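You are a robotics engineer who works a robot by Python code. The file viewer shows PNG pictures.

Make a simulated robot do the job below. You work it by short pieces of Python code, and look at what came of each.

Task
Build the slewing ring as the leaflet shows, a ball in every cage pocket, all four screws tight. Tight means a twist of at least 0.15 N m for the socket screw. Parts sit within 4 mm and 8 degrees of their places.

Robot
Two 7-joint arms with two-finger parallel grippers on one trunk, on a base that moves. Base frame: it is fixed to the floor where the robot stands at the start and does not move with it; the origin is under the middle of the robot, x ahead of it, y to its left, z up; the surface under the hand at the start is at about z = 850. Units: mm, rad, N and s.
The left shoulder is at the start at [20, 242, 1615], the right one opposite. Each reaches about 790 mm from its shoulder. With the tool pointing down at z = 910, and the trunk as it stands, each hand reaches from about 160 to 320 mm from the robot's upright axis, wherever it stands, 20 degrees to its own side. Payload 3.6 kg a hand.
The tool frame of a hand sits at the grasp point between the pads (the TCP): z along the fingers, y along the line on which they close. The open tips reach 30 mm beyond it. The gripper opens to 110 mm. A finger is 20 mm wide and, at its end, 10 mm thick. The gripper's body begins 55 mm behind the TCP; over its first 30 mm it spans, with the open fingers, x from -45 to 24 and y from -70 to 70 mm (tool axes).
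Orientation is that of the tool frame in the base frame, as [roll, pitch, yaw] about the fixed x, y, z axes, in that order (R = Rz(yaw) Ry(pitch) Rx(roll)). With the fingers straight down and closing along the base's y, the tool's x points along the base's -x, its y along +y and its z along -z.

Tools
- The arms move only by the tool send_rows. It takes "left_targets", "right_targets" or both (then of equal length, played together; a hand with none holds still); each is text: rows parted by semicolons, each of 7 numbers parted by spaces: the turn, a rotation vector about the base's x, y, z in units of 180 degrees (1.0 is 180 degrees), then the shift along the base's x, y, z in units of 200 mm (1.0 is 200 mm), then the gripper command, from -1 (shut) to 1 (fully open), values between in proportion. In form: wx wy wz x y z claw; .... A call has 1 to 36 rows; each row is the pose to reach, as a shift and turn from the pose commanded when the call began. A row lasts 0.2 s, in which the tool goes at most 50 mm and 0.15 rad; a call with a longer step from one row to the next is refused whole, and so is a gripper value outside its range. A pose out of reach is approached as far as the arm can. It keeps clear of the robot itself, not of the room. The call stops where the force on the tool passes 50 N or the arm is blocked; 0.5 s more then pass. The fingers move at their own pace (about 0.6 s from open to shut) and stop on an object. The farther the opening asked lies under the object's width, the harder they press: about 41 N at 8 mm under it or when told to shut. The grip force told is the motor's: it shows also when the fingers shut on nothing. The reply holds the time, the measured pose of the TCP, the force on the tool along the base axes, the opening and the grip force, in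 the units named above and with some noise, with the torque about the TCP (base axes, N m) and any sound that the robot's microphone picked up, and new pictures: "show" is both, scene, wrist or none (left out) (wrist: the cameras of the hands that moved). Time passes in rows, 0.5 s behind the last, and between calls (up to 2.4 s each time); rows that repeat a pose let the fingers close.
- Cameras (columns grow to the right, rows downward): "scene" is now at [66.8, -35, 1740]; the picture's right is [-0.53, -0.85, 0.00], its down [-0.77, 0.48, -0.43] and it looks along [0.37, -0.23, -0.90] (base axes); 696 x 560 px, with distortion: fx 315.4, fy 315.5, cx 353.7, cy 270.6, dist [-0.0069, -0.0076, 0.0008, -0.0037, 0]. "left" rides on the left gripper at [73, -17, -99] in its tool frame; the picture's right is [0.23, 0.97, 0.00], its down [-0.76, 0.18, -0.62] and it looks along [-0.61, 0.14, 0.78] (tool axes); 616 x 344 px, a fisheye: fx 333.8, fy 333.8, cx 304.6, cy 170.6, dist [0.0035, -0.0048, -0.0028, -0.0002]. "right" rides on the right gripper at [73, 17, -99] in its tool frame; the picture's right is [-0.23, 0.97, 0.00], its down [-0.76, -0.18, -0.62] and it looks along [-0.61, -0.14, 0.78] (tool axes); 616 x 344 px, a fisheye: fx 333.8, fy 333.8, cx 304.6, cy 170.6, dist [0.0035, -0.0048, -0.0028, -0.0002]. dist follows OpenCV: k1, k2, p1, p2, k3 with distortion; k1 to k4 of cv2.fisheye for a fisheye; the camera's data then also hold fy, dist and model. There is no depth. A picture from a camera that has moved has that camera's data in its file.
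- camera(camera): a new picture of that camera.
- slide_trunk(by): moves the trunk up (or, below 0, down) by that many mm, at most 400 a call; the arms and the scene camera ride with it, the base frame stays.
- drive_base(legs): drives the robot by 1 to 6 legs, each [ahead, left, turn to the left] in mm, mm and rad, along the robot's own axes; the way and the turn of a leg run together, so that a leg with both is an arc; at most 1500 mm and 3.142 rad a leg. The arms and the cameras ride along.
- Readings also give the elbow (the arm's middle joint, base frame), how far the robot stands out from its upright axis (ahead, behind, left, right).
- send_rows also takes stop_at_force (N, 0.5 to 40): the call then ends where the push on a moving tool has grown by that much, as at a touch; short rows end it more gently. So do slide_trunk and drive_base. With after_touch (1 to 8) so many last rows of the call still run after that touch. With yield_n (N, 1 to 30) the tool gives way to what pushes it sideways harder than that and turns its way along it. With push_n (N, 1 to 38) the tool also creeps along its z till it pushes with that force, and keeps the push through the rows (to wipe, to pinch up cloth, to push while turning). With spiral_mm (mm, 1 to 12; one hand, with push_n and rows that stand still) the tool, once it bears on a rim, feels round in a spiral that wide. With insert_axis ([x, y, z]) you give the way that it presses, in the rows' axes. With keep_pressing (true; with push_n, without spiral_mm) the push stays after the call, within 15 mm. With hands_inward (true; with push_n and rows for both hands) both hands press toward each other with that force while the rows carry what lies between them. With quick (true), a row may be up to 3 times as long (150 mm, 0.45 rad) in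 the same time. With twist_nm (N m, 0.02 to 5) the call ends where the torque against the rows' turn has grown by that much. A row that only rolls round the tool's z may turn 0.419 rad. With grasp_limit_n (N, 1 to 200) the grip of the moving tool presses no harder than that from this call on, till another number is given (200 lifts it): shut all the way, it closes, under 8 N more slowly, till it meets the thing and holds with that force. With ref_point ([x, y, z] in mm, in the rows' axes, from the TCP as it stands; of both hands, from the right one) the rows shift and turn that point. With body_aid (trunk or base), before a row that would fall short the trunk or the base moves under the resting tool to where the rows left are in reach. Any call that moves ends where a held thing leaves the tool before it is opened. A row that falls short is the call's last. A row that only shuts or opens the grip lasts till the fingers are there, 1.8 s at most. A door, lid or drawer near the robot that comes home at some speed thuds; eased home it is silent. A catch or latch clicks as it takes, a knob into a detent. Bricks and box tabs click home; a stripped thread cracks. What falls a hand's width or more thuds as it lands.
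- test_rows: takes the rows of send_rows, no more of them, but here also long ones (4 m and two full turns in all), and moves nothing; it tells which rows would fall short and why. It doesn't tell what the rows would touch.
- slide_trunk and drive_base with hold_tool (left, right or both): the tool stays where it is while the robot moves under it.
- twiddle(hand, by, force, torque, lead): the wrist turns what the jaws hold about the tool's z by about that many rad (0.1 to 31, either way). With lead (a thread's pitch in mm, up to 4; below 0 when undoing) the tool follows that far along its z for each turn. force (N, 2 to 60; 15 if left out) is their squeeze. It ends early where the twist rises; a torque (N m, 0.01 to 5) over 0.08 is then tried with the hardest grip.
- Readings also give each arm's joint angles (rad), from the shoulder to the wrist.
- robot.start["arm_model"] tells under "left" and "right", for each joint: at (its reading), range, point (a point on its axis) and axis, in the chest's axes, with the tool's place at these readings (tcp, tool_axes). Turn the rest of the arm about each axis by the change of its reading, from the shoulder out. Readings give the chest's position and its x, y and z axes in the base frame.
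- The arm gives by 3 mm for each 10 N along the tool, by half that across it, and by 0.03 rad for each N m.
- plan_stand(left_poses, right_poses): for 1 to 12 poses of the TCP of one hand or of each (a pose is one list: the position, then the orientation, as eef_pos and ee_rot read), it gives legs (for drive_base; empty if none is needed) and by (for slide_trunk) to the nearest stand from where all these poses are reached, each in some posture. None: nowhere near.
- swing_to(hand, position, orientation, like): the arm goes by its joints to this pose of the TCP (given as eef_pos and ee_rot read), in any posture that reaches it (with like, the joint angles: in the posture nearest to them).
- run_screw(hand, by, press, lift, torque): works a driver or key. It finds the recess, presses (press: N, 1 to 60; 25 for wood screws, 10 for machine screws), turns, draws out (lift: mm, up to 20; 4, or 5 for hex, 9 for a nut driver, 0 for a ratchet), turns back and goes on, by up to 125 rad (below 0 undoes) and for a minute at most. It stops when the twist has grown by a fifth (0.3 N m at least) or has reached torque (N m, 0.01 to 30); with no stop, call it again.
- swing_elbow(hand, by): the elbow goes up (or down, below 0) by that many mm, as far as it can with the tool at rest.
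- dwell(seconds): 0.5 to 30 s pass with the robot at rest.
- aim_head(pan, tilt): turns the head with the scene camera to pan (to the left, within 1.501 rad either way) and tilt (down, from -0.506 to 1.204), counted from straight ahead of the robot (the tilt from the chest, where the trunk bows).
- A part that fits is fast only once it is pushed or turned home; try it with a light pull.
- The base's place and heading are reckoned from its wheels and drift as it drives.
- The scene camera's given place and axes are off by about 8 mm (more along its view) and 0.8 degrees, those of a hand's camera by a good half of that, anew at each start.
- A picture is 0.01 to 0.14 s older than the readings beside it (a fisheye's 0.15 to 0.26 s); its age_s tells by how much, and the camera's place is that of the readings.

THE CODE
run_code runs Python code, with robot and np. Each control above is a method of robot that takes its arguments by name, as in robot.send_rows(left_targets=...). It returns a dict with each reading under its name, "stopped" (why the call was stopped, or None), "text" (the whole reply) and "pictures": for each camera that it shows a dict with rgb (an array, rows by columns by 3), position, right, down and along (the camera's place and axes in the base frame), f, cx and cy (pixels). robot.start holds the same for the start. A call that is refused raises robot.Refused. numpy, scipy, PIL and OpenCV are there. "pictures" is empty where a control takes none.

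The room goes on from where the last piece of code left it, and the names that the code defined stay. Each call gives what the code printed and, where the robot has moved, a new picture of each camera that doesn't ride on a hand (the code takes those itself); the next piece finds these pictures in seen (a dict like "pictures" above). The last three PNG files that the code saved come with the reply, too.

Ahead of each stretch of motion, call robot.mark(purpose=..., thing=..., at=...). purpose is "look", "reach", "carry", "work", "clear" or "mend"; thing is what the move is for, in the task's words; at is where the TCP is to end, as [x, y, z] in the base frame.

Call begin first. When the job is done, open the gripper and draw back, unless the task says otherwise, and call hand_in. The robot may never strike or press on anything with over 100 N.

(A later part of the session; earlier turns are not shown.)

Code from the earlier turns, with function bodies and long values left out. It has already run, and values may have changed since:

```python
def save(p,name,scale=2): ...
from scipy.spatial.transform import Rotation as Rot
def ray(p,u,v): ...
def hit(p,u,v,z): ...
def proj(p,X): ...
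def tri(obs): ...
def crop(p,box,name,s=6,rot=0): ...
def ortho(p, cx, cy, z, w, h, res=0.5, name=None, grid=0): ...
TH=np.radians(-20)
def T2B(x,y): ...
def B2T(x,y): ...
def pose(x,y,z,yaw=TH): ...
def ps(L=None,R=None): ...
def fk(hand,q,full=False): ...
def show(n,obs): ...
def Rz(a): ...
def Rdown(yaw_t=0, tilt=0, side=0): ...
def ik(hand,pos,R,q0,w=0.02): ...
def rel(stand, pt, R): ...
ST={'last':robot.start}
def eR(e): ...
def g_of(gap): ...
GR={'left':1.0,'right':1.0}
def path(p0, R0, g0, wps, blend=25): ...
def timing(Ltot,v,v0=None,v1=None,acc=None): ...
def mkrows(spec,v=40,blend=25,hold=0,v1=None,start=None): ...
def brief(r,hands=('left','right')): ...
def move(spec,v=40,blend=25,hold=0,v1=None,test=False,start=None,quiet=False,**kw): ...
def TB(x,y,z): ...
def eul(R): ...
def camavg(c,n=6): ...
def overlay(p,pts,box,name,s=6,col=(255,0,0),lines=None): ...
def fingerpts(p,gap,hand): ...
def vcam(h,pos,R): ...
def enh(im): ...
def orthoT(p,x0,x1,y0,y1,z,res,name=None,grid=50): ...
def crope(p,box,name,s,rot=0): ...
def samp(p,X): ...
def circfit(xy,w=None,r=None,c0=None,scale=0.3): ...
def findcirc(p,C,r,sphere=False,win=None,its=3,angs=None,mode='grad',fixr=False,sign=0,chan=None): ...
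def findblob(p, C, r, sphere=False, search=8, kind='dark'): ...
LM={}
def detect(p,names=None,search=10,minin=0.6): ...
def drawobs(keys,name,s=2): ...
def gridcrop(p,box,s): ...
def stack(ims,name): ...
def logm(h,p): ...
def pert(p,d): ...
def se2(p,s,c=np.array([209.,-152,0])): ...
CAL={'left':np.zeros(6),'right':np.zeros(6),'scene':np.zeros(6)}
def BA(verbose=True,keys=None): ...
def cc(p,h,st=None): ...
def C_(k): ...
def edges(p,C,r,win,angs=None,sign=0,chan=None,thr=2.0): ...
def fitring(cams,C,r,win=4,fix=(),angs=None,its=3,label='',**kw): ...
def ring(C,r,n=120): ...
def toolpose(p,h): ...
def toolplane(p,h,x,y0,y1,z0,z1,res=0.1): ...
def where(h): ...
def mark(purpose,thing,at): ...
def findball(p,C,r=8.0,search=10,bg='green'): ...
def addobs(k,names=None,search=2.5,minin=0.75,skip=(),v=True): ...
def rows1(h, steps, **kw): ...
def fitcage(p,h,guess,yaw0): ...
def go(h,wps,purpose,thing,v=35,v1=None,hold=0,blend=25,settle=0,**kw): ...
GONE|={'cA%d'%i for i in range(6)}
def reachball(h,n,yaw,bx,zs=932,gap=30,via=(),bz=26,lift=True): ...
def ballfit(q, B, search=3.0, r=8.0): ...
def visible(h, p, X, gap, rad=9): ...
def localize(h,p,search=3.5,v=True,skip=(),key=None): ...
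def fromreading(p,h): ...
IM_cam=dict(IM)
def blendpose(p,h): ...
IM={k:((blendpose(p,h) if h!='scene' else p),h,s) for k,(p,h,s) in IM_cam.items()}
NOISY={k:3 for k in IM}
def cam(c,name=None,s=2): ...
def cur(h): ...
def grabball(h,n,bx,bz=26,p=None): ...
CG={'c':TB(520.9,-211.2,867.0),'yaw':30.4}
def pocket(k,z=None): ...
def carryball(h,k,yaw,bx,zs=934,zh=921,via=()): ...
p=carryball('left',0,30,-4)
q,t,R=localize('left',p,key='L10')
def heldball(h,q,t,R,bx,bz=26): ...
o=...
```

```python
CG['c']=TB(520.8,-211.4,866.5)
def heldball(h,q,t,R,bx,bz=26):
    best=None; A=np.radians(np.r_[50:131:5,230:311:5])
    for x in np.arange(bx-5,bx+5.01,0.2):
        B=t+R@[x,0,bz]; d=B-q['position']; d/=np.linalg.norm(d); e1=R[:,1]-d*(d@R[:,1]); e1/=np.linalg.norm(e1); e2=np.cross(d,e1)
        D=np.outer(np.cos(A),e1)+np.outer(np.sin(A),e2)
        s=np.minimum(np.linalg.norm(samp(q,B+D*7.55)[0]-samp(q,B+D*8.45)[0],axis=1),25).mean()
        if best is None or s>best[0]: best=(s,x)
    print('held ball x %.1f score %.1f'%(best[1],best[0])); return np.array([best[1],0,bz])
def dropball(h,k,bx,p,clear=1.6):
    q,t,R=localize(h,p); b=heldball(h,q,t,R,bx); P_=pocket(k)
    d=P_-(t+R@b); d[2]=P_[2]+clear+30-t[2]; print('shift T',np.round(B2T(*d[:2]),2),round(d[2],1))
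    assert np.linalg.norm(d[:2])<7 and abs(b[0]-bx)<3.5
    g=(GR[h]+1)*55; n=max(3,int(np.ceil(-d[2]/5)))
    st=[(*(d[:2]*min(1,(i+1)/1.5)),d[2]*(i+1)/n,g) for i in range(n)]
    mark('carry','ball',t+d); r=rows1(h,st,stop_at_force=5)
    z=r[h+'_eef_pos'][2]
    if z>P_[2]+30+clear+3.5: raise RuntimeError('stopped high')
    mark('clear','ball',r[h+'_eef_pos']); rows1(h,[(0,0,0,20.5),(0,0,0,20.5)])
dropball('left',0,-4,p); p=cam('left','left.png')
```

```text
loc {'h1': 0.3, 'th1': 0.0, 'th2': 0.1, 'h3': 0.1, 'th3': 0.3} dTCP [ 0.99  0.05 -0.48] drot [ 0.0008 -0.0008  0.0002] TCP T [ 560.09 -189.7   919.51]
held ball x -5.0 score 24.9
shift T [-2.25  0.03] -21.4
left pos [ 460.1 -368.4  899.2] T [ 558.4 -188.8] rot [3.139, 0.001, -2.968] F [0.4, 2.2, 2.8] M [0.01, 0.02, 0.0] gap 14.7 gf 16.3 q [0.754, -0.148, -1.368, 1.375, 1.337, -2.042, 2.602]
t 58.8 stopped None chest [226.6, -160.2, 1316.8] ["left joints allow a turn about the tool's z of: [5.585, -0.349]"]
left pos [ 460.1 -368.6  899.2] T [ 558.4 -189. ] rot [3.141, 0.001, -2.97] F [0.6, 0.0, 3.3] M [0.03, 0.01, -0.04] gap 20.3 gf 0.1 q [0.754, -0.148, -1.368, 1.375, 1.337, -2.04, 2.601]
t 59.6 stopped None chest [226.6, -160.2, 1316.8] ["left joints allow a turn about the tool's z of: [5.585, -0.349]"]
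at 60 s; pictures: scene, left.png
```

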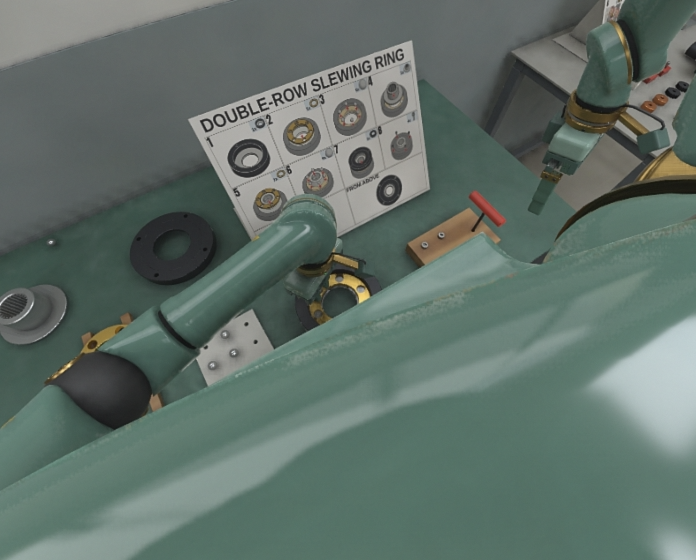

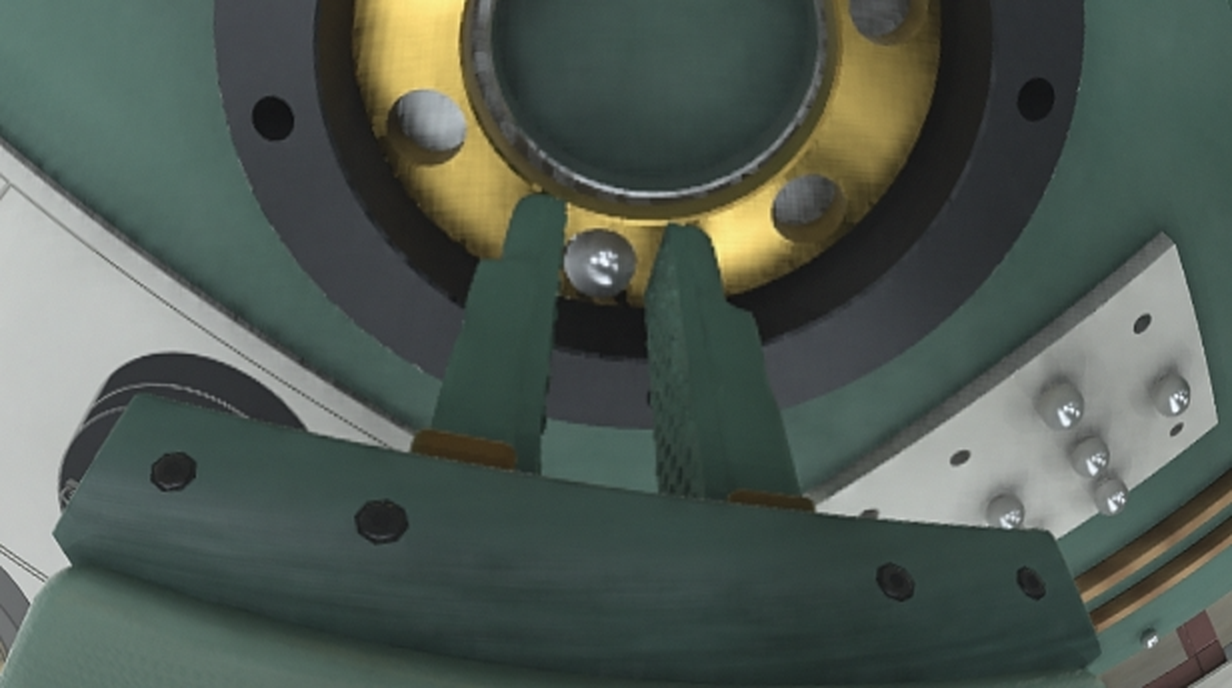

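```python
CG['c'][2]=867.0
def reachball(h,n,yaw,bx,zs=932,gap=30,via=(),bz=26,lift=True,zl=None):
    B=LM[n][0]; Rg=Rdown(yaw); tp=B-Rg@np.array([bx,0,bz])+[0,0,2.5]; t,R=cur(h); zl=zl or zs+4
    w=[(np.r_[t[:2],zl],R,GR[h])] if lift and t[2]<zl else []
    w+=list(via)+[(np.r_[tp[:2],zs],Rg,g_of(gap)),(tp,Rg,g_of(gap))]
    go(h,w,'reach','ball',v=40,v1=5,blend=16,settle=0.5)
    return camavg(h,2)
def pickball(h,n,yaw,bx,**kw):
    p=reachball(h,n,yaw,bx,**kw); r=grabball(h,n,bx,p=p)
    if not(13<r[h+'_finger_gap']<18.5): raise RuntimeError('grip')
    return p
NK=[10]
def key(): NK[0]+=1; return 'L%d'%NK[0]
p=pickball('left','b1',30,4)
p=carryball('left',3,30,4); save(p,'a.png')
dropball('left',3,4,p,clear=3); p=cam('left','left.png')
```

```text
left pos [ 459.6 -209.9  892.1] T [503.7 -40. ] rot [-3.141, -0.001, -2.968] F [0.5, 0.6, 0.0] M [0.02, 0.03, -0.01] gap 29.4 gf 0.0 q [0.627, 0.346, -1.389, 1.981, 1.363, -2.129, 2.733]
t 62.2 stopped None chest [226.8, -160.3, 1316.3] []
loc {'h0': 0.1, 'th1': 0.1, 'th2': 0.1, 'b0': 0.9, 'b1': 0.5, 'b5': 0.8} dTCP [ 0.1  -0.22  0.24] drot [ 0.0001  0.0003 -0.0008] TCP T [503.41 -40.1  892.12]
ball in tool [ 4.33  2.35 28.68] shift [-0.73  2.26 -2.68]
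left pos [ 458.1 -206.2  888. ] T [501.  -37.1] rot [-3.141, 0.002, -2.965] F [0.4, 0.1, -0.5] M [-0.01, -0.02, 0.03] gap 14.6 gf 12.9 q [0.614, 0.356, -1.393, 1.983, 1.344, -2.114, 2.726]
t 63.1 stopped None chest [226.8, -160.5, 1316.3] ["left joints allow a turn about the tool's z of: [5.76, -0.698]"]
left pos [ 374.9 -382.5  921.9] T [ 483.1 -231.2] rot [-3.141, 0.0, -2.965] F [0.3, 0.1, -1.1] M [0.02, 0.03, -0.06] gap 14.5 gf 16.0 q [0.726, -0.267, -1.478, 1.45, 1.408, -2.166, 2.88]
t 65.8 stopped None chest [228.5, -159.8, 1316.5] []
loc {'h1': 0.1, 'h2': 0.1, 'th2': 0.2, 'h3': 0.1} dTCP [ 0.44 -0.09 -0.15] drot [0.001  0.0001 0.0003] TCP T [ 483.39 -231.84  922.34]
held ball x 2.4 score 24.2
shift T [-1.9  -2.65] -22.3
left pos [ 373.5 -385.1  901.1] T [ 482.7 -234.1] rot [-3.141, 0.0, -2.965] F [-0.4, -0.1, -0.7] M [0.01, -0.03, 0.0] gap 14.5 gf 16.0 q [0.749, -0.272, -1.548, 1.382, 1.365, -2.025, 2.819]
t 67.2 stopped None chest [228.3, -159.8, 1317.0] ["left joints allow a turn about the tool's z of: [5.76, 0.0]"]
left pos [ 373.2 -384.7  900.7] T [ 482.3 -233.9] rot [-3.141, 0.0, -2.965] F [0.9, -0.3, 0.3] M [0.01, -0.01, -0.01] gap 20.5 gf 0.1 q [0.749, -0.272, -1.55, 1.384, 1.365, -2.023, 2.819]
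t 67.7 stopped None chest [228.4, -159.9, 1317.0] ["left joints allow a turn about the tool's z of: [5.76, 0.0]"]
at 68 s; pictures: scene, a.png, left.png
```

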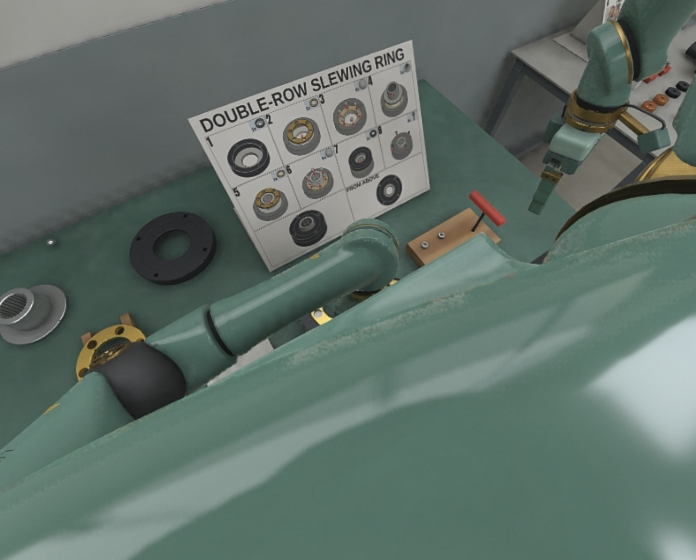

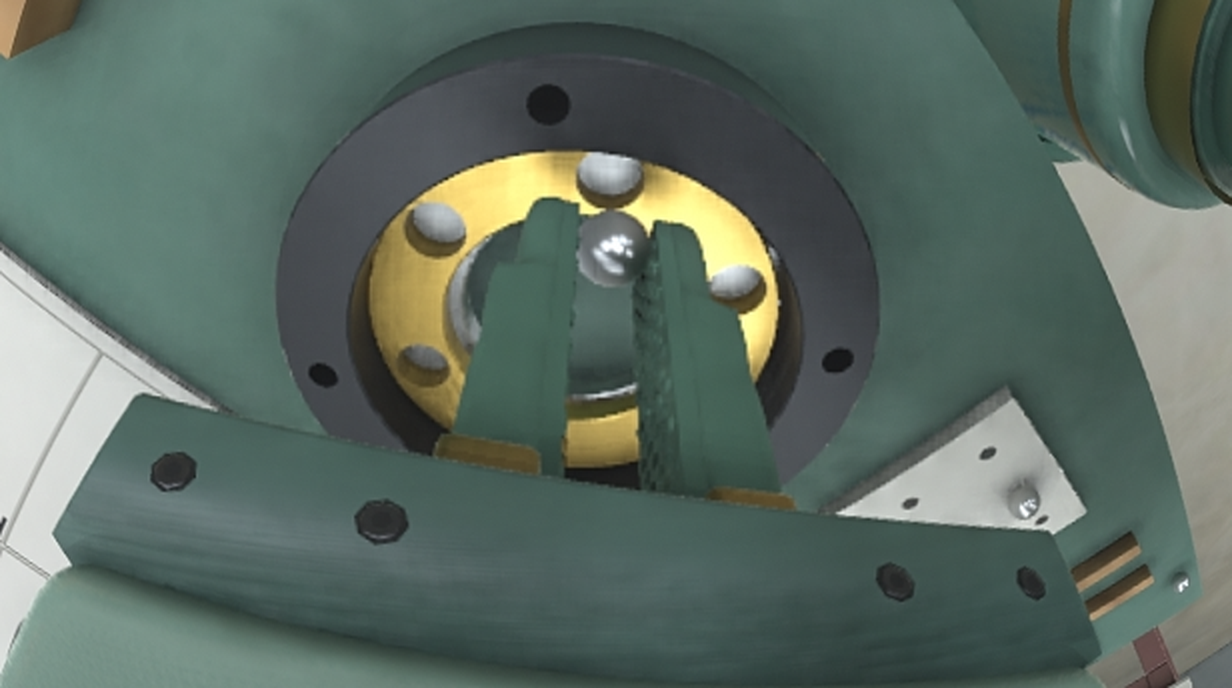

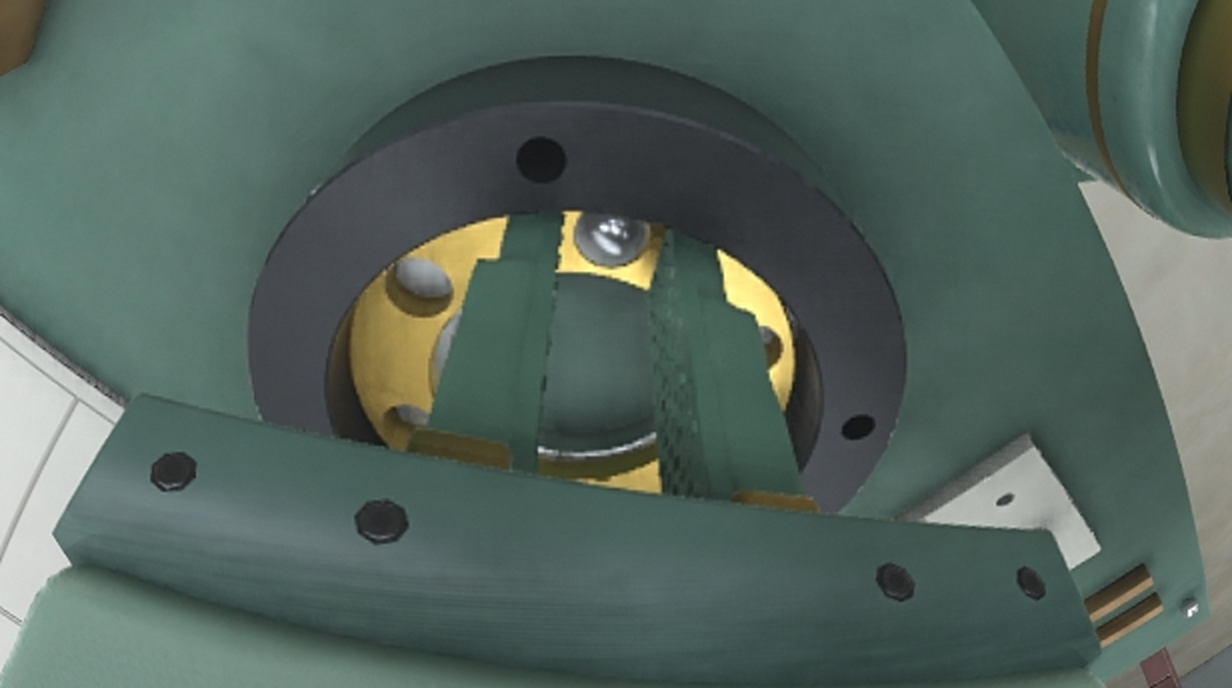

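```python
def grabball(h,n,bx,bz=26,p=None):
    p=p or camavg(h,2); q,t,R=localize(h,p); B=LM[n][0]
    o=findball(q,B,search=4) if LM[n][2]=='ball' else None
    if o and o['inl']>0.6: B=hit(q,*o['uv'],B[2]); print('seen',np.round(B2T(*B[:2]),1),o['r'],o['inl'])
    b=R.T@(B-t); d=R@(b-[bx,0,bz]); print('ball in tool',np.round(b,2),'shift',np.round(d,2))
    assert np.linalg.norm(d)<9
    n2=np.linalg.norm(d[:2]); d[:2]*=max(0.5,1-1.3/max(n2,1e-6)); d[2]+=0.5
    mark('reach','ball',t+d)
    r=rows1(h,[(*(d*0.8),27),(*d,22),(*d,11)]); GONE.add(n); return r
p=reachball('left','bB',-30,-4,zs=925); save(p,'left.png')
q,t,R=localize('left',p); o=findball(q,LM['bB'][0],search=5); print(o, R.T@(hit(q,*o['uv'],858.2)-t))
```

```text
left pos [594.2 137.5 888. ] T [511.3 332.4] rot [-3.138, 0.003, 2.27] F [-0.7, 0.9, -0.5] M [-0.03, 0.01, 0.02] gap 29.1 gf 0.1 q [0.576, 1.442, -1.328, 2.046, 1.318, -1.101, 0.555]
t 72.4 stopped None chest [228.6, -159.5, 1316.4] []
loc {'bB': 0.1} dTCP [ 0.65 -0.02  0.39] drot [-0.0002 -0.0004  0.0001] TCP T [511.33 332.63 888.42]
{'C': array([596.57693998, 134.56027922, 858.65886309]), 'r': np.float64(7.2115510572556225), 'uv': array([301.20944853, 131.39757485]), 'inl': 0.4791666666666667, 'mmpp': np.float64(0.4419939507189203), 'score': 90.41639709472656} [-4.04983042 -0.05531173 30.23589613]
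at 72 s; pictures: scene, left.png
```

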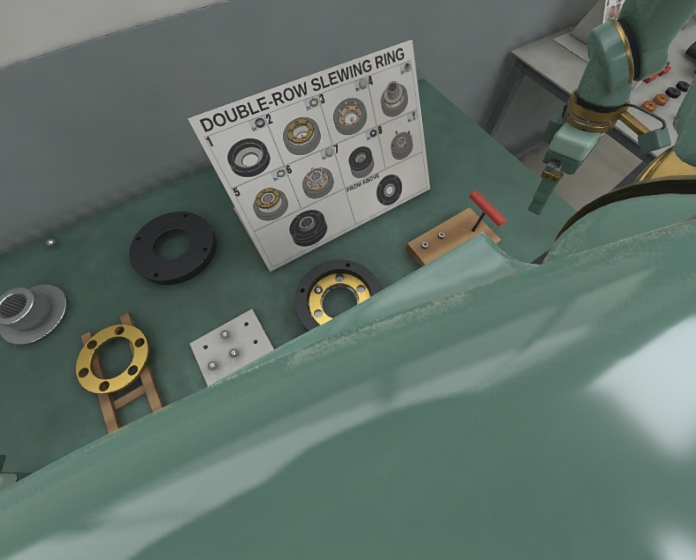

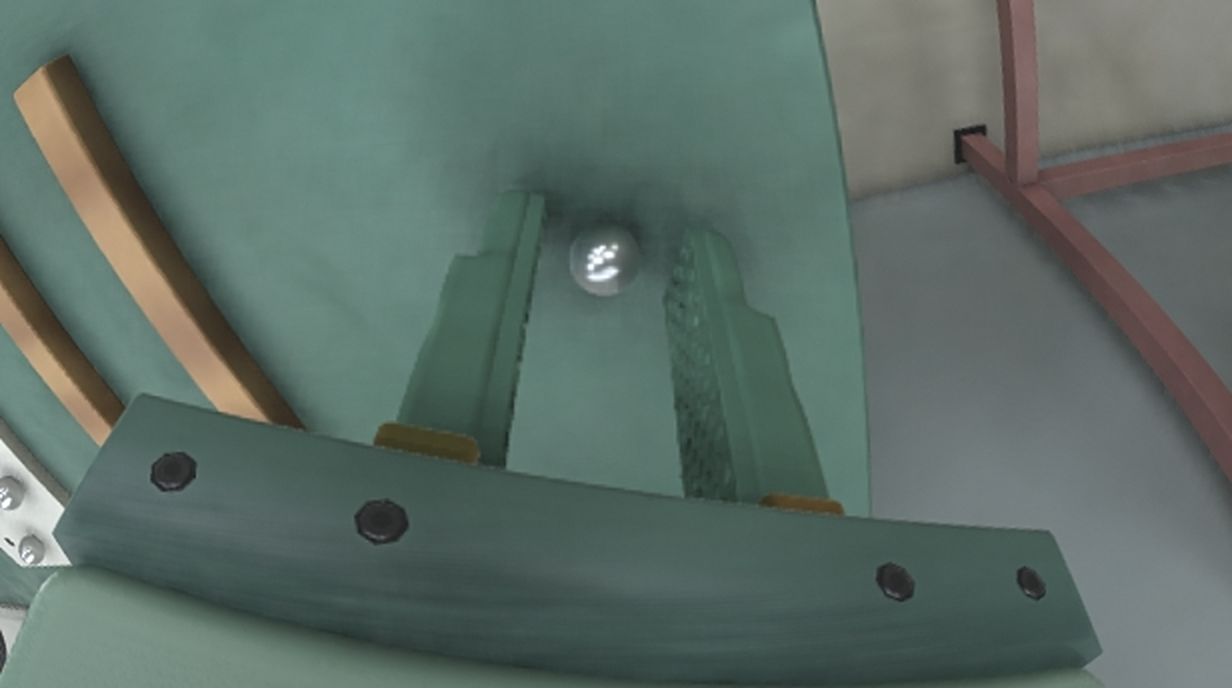

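```python
r=grabball('left','bB',-4,bz=25.6,p=p); assert 13<r['left_finger_gap']<18.5
p=carryball('left',5,-30,-4,zs=932); save(p,'a.png')
dropball('left',5,-4,p,clear=3); p=cam('left','left.png')
```

```text
loc {'bB': 0.1} dTCP [ 0.65 -0.02  0.39] drot [-0.0002 -0.0004  0.0001] TCP T [511.33 332.63 888.42]
ball in tool [-3.27 -0.11 30.07] shift [-0.56  0.46 -4.47]
left pos [593.8 138.2 882.6] T [510.7 333. ] rot [3.139, 0.003, 2.268] F [0.1, -0.5, -0.4] M [-0.01, -0.04, 0.0] gap 14.3 gf 13.3 q [0.569, 1.429, -1.332, 2.037, 1.292, -1.096, 0.567]
t 73.4 stopped None chest [228.6, -159.5, 1316.4] ["left joints allow a turn about the tool's z of: [3.491, -2.443]"]
left pos [ 446.2 -412.1  920.9] T [ 560.2 -234.6] rot [-3.135, 0.002, 2.269] F [0.8, -0.6, -0.1] M [-0.03, -0.01, 0.02] gap 14.2 gf 15.8 q [0.92, -0.283, -1.494, 1.222, 1.457, -1.918, 1.578]
t 78.0 stopped None chest [228.5, -159.8, 1317.0] []
loc {'h0': 0.1, 'th3': 0.1} dTCP [-0.47 -0.08  0.15] drot [ 0.0008 -0.0003 -0.0005] TCP T [ 559.4  -234.3   921.34]
held ball x -3.8 score 24.7
shift T [-0.12  1.25] -21.3
left pos [ 447.1 -409.4  899.4] T [ 560.2 -231.8] rot [-3.135, 0.002, 2.271] F [0.5, -0.3, 1.5] M [-0.01, 0.0, -0.03] gap 14.2 gf 15.8 q [0.888, -0.283, -1.51, 1.169, 1.4, -1.85, 1.518]
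t 79.4 stopped None chest [228.6, -159.8, 1317.0] ["left joints allow a turn about the tool's z of: [4.538, -1.396]"]
left pos [ 448.4 -411.2  898.1] T [ 562. -233.] rot [-3.138, -0.004, 2.27] F [-1.4, -0.4, 0.7] M [0.0, 0.0, -0.01] gap 20.6 gf 0.1 q [0.888, -0.288, -1.506, 1.159, 1.405, -1.852, 1.513]
t 80.2 stopped None chest [228.5, -159.8, 1317.0] ["left joints allow a turn about the tool's z of: [4.538, -1.396]"]
at 80 s; pictures: scene, a.png, left.png
```

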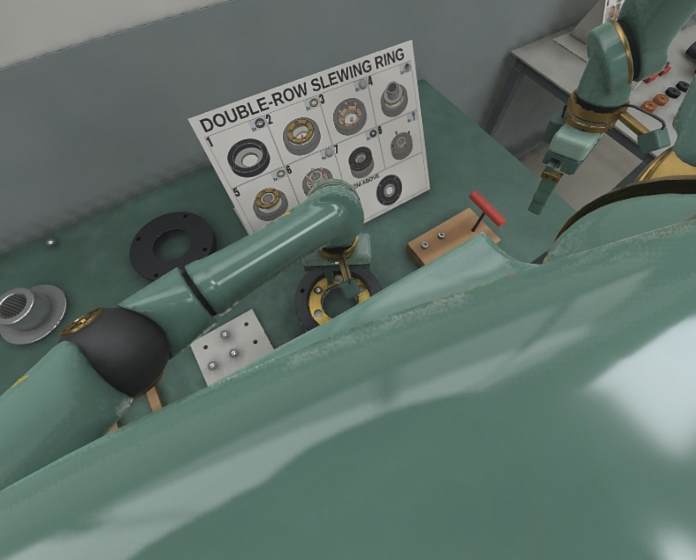

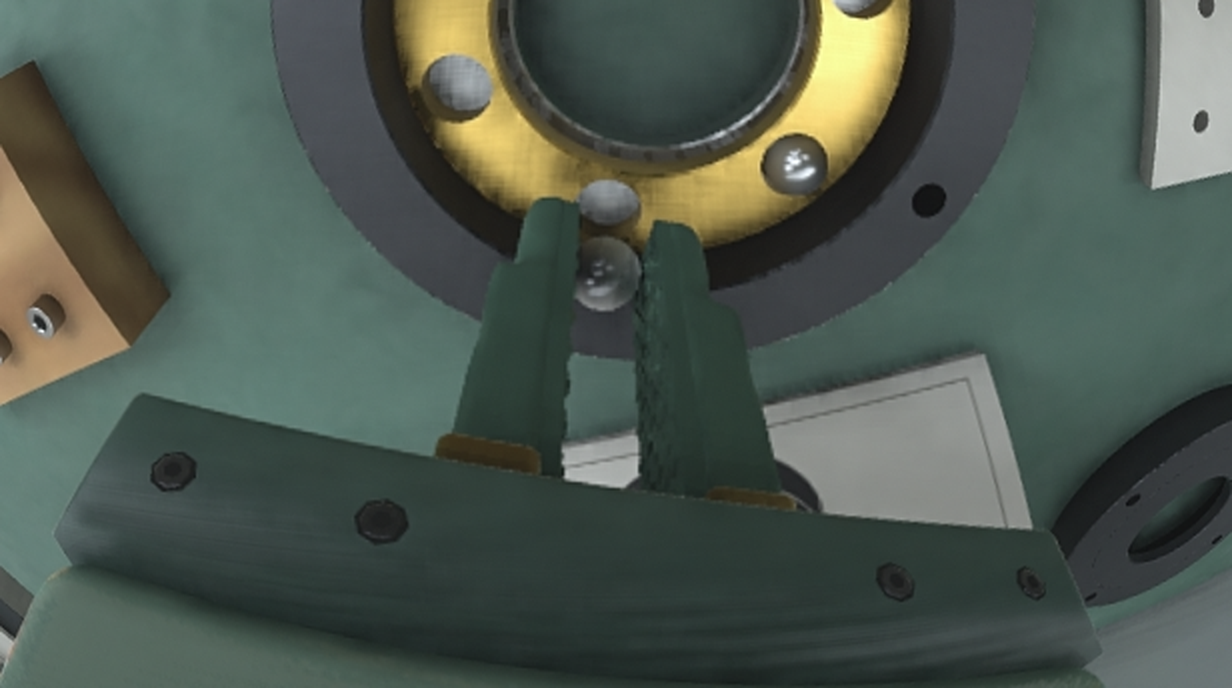

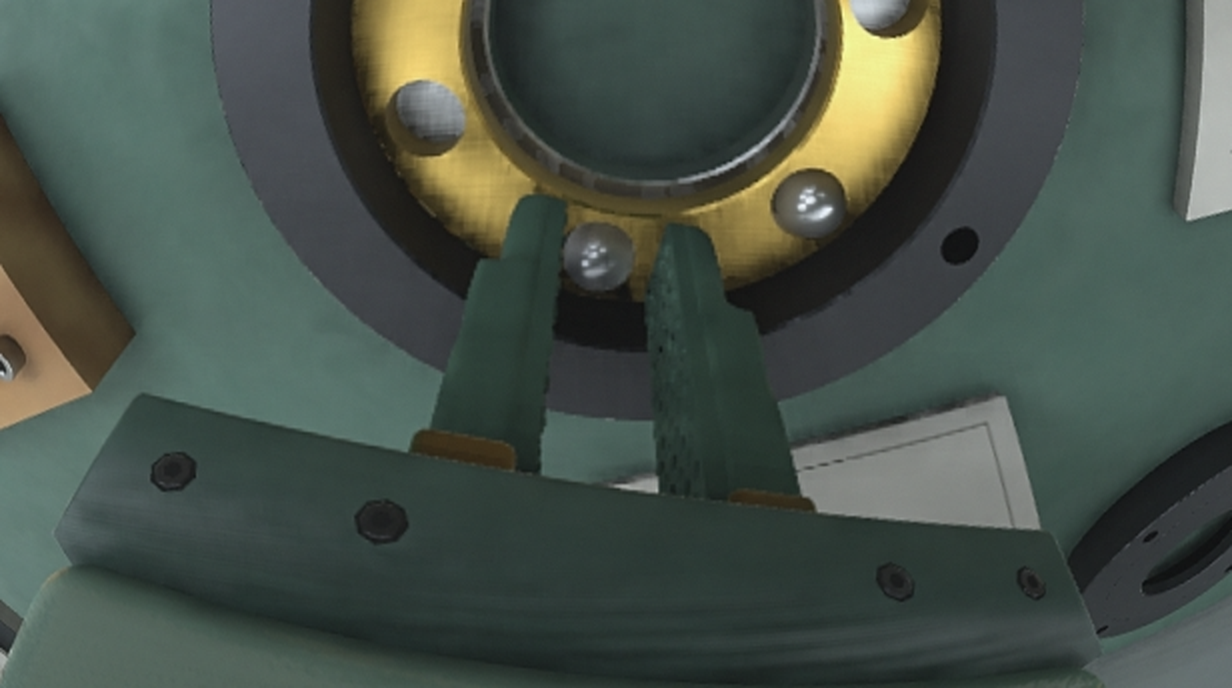

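```python
def carryball(h,k,yaw,bx,zs=934,zh=921,via=(),z0=None):
    t,R=cur(h); Rg=Rdown(yaw); tp=pocket(k)-Rg@np.array([bx,0,0]); g=GR[h]
    w=[(np.r_[t[:2],z0 or zs],R,g)]+[(v[0],v[1],g) for v in via]+[(np.r_[tp[:2],zs],Rg,g),(np.r_[tp[:2],zh],Rg,g)]
    r=go(h,w,'carry','ball',v=40,v1=5,blend=14,settle=0.5)
    return camavg(h,2)
p=reachball('left','bA',-30,4,zs=914,zl=934,via=[(TB(500,120,928),Rdown(-30),g_of(30))]); save(p,'left.png')
q,t,R=localize('left',p); o=findball(q,LM['bA'][0],search=5); print(o['inl'], R.T@(hit(q,*o['uv'],858.2)-t))
```

```text
left pos [468.6 119.  889.2] T [399.6 272.1] rot [-3.137, 0.005, 2.271] F [-0.9, -0.6, 0.1] M [-0.01, 0.03, -0.02] gap 29.9 gf 0.1 q [0.443, 1.492, -1.527, 2.37, 0.84, -1.11, 1.021]
t 84.6 stopped None chest [227.9, -158.5, 1317.3] []
loc {'bA': 0.2} dTCP [ 1.67 -0.05  0.89] drot [-0.0004 -0.0009  0.0001] TCP T [400.8  272.79 889.88]
0.9375 [ 5.17916581 -1.27619026 31.65903429]
at 85 s; pictures: scene, left.png
```

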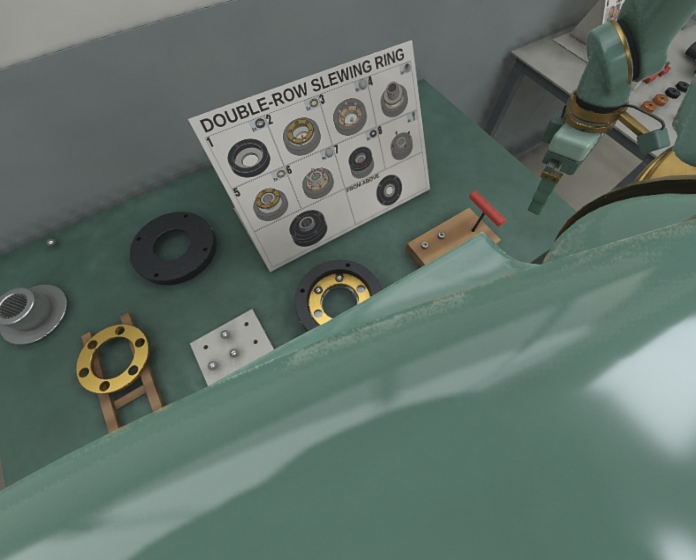

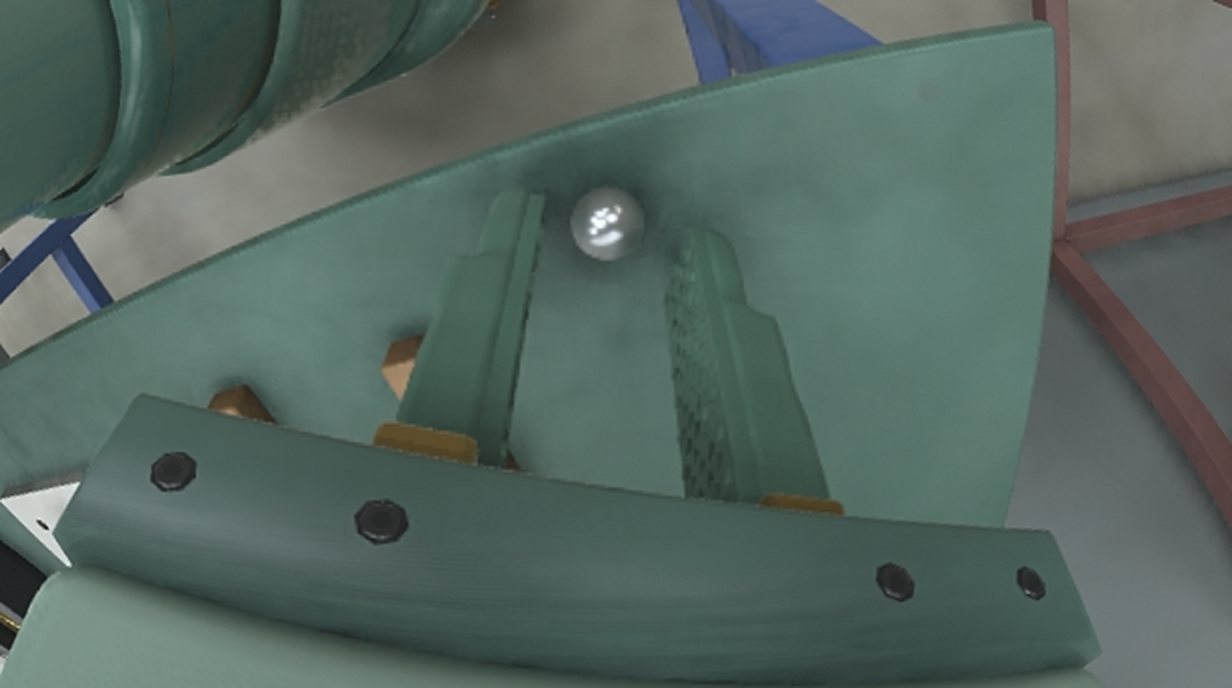

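```python
r=grabball('left','bA',4,bz=26.2,p=p); assert 13<r['left_finger_gap']<18.5
p=carryball('left',2,-30,4,zs=932,z0=914,via=[(TB(490,120,928),Rdown(-30))]); save(p,'a.png')
dropball('left',2,4,p,clear=3); p=cam('left','left.png')
```

```text
loc {'bA': 0.2} dTCP [ 1.67 -0.05  0.89] drot [-0.0004 -0.0009  0.0001] TCP T [400.8  272.79 889.88]
seen [395.7 274.1] 8.000725534829792 0.9375
ball in tool [ 5.28 -1.3  31.47] shift [-1.81  0.1  -5.27]
left pos [466.9 119.9 883.3] T [397.7 272.4] rot [3.141, 0.002, 2.27] F [-0.7, -0.6, 0.4] M [0.03, 0.02, 0.0] gap 14.4 gf 16.3 q [0.433, 1.475, -1.534, 2.356, 0.817, -1.112, 1.037]
t 85.7 stopped None chest [227.9, -158.5, 1317.3] ["left joints allow a turn about the tool's z of: [4.014, -1.92]"]
left pos [ 386.2 -341.8  922. ] T [ 479.8 -189.1] rot [3.141, 0.002, 2.27] F [-0.3, 0.7, 0.1] M [0.0, 0.04, 0.02] gap 14.4 gf 16.4 q [0.819, -0.124, -1.573, 1.639, 1.494, -2.112, 1.918]
t 90.0 stopped None chest [228.0, -161.1, 1315.0] []
loc {'th0': 0.0, 'h1': 0.2, 'h2': 0.2, 'th3': 0.2, 'b2': 2.2} dTCP [ 0.3   0.23 -0.56] drot [ 0.0001 -0.0002 -0.0006] TCP T [ 479.91 -188.48  921.74]
held ball x 3.4 score 19.2
shift T [ 2.03 -0.9 ] -21.7
left pos [ 389.5 -344.5  898.8] T [ 483.8 -190.5] rot [3.141, 0.001, 2.27] F [-1.0, 0.5, 2.9] M [0.05, 0.03, 0.03] gap 14.4 gf 15.9 q [0.782, -0.126, -1.581, 1.567, 1.41, -2.035, 1.827]
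t 91.4 stopped None chest [227.8, -159.7, 1317.3] ["left joints allow a turn about the tool's z of: [4.712, -1.222]"]
left pos [ 389.6 -344.9  898.8] T [ 484.1 -190.8] rot [3.141, 0.001, 2.27] F [-0.1, 1.5, 4.1] M [0.04, 0.0, 0.07] gap 20.4 gf 0.2 q [0.782, -0.127, -1.58, 1.566, 1.41, -2.035, 1.827]
t 92.1 stopped None chest [227.8, -159.8, 1317.2] ["left joints allow a turn about the tool's z of: [4.712, -1.222]"]
at 92 s; pictures: scene, a.png, left.png
```

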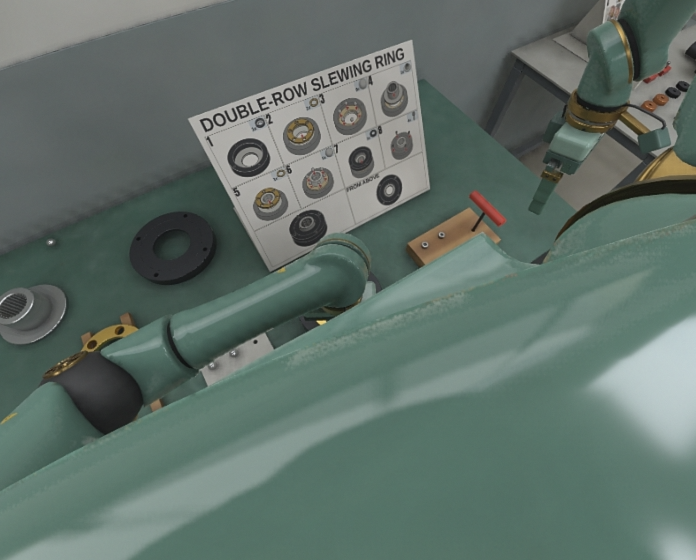

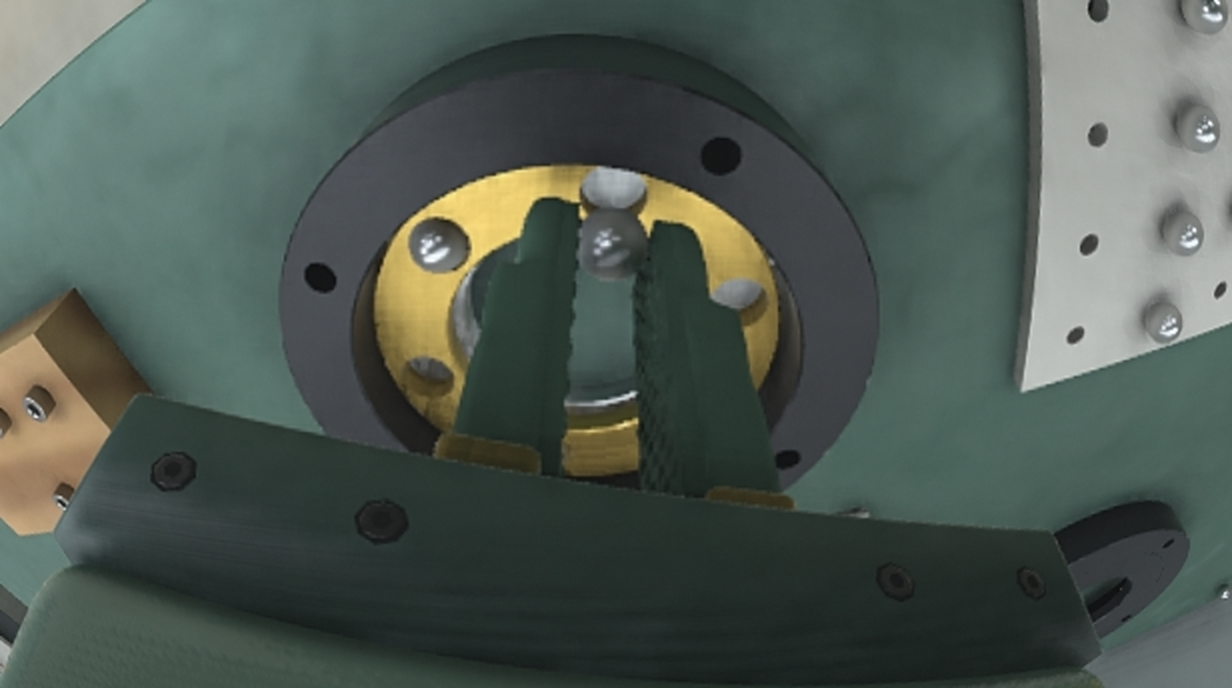

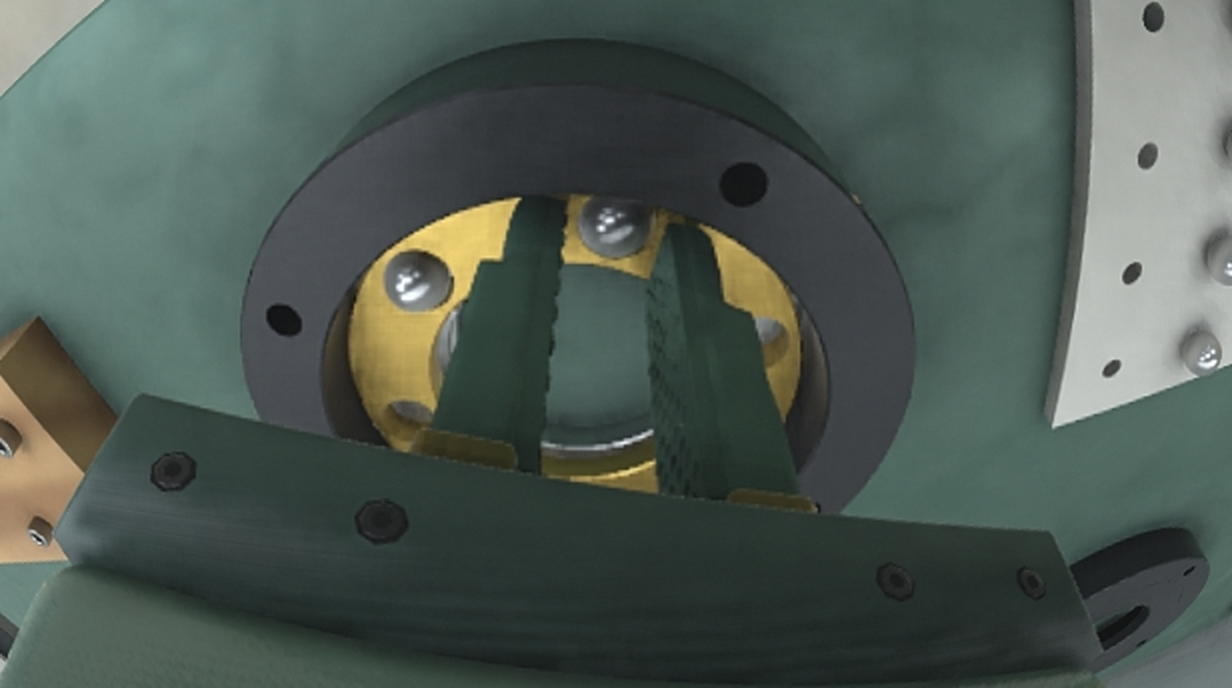

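```python
p=pickball('left','b2',-90,-4); save(p,'b.png')
p=carryball('left',4,-90,-4); save(p,'a.png')
dropball('left',4,-4,p,clear=4); p=cam('left','left.png')
```

```text
left pos [ 470.8 -167.4  891.4] T [499.7   3.7] rot [3.141, -0.003, 1.218] F [1.0, 0.1, -0.2] M [-0.03, -0.01, -0.01] gap 30.3 gf 0.0 q [0.738, 0.497, -1.517, 2.079, 1.353, -1.97, 0.625]
t 95.4 stopped None chest [227.8, -160.3, 1316.6] []
loc {'th0': 0.4, 'th1': 0.0, 'cap2': 0.2, 'th3': 0.1, 'b0': 0.4, 'b3': 2.3, 'b6': 1.0, 'b7': 5.2} dTCP [ 0.15 -0.63 -0.33] drot [-0.0007 -0.0003  0.0007] TCP T [500.     3.47 891.6 ]
ball in tool [-3.5  -2.17 28.05] shift [-1.86  1.22 -2.05]
left pos [ 468.5 -166.8  893.1] T [497.3   3.5] rot [3.141, -0.003, 1.218] F [-0.2, 0.7, 1.5] M [0.03, 0.05, 0.01] gap 14.7 gf 16.2 q [0.735, 0.499, -1.518, 2.082, 1.349, -1.97, 0.628]
t 96.6 stopped None chest [227.7, -160.2, 1316.6] ["left joints allow a turn about the tool's z of: [3.665, -2.967]"]
left pos [ 400.9 -417.5  919.3] T [ 519.5 -255.2] rot [-3.141, 0.0, 1.222] F [-0.3, 0.0, 0.6] M [-0.02, 0.01, 0.01] gap 14.7 gf 16.0 q [0.911, -0.353, -1.58, 1.218, 1.468, -1.899, 0.627]
t 100.0 stopped None chest [228.3, -159.0, 1317.1] []
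loc {'h2': 0.2, 'h3': 0.2} dTCP [ 0.14 -0.55 -0.72] drot [-0.0004 -0.0009 -0.0017] TCP T [ 520.43 -256.38  917.85]
held ball x -3.8 score 24.8
shift T [0.71 0.79] -16.9
left pos [ 404.2 -419.5  902.9] T [ 523.3 -256. ] rot [-3.141, 0.0, 1.222] F [0.7, -1.1, -0.1] M [0.0, 0.01, -0.01] gap 14.7 gf 16.4 q [0.89, -0.353, -1.592, 1.178, 1.428, -1.852, 0.579]
t 101.5 stopped None chest [228.3, -158.9, 1317.1] ["left joints allow a turn about the tool's z of: [3.491, -0.175]"]
left pos [ 403.8 -419.7  903. ] T [ 523.  -256.3] rot [-3.141, -0.001, 1.222] F [-0.2, 0.0, 1.5] M [0.01, 0.0, 0.03] gap 20.5 gf 0.1 q [0.89, -0.353, -1.592, 1.178, 1.428, -1.852, 0.579]
t 102.3 stopped None chest [228.3, -159.0, 1317.1] ["left joints allow a turn about the tool's z of: [3.491, -0.175]"]
at 102 s; pictures: scene, b.png, a.png, left.png
```

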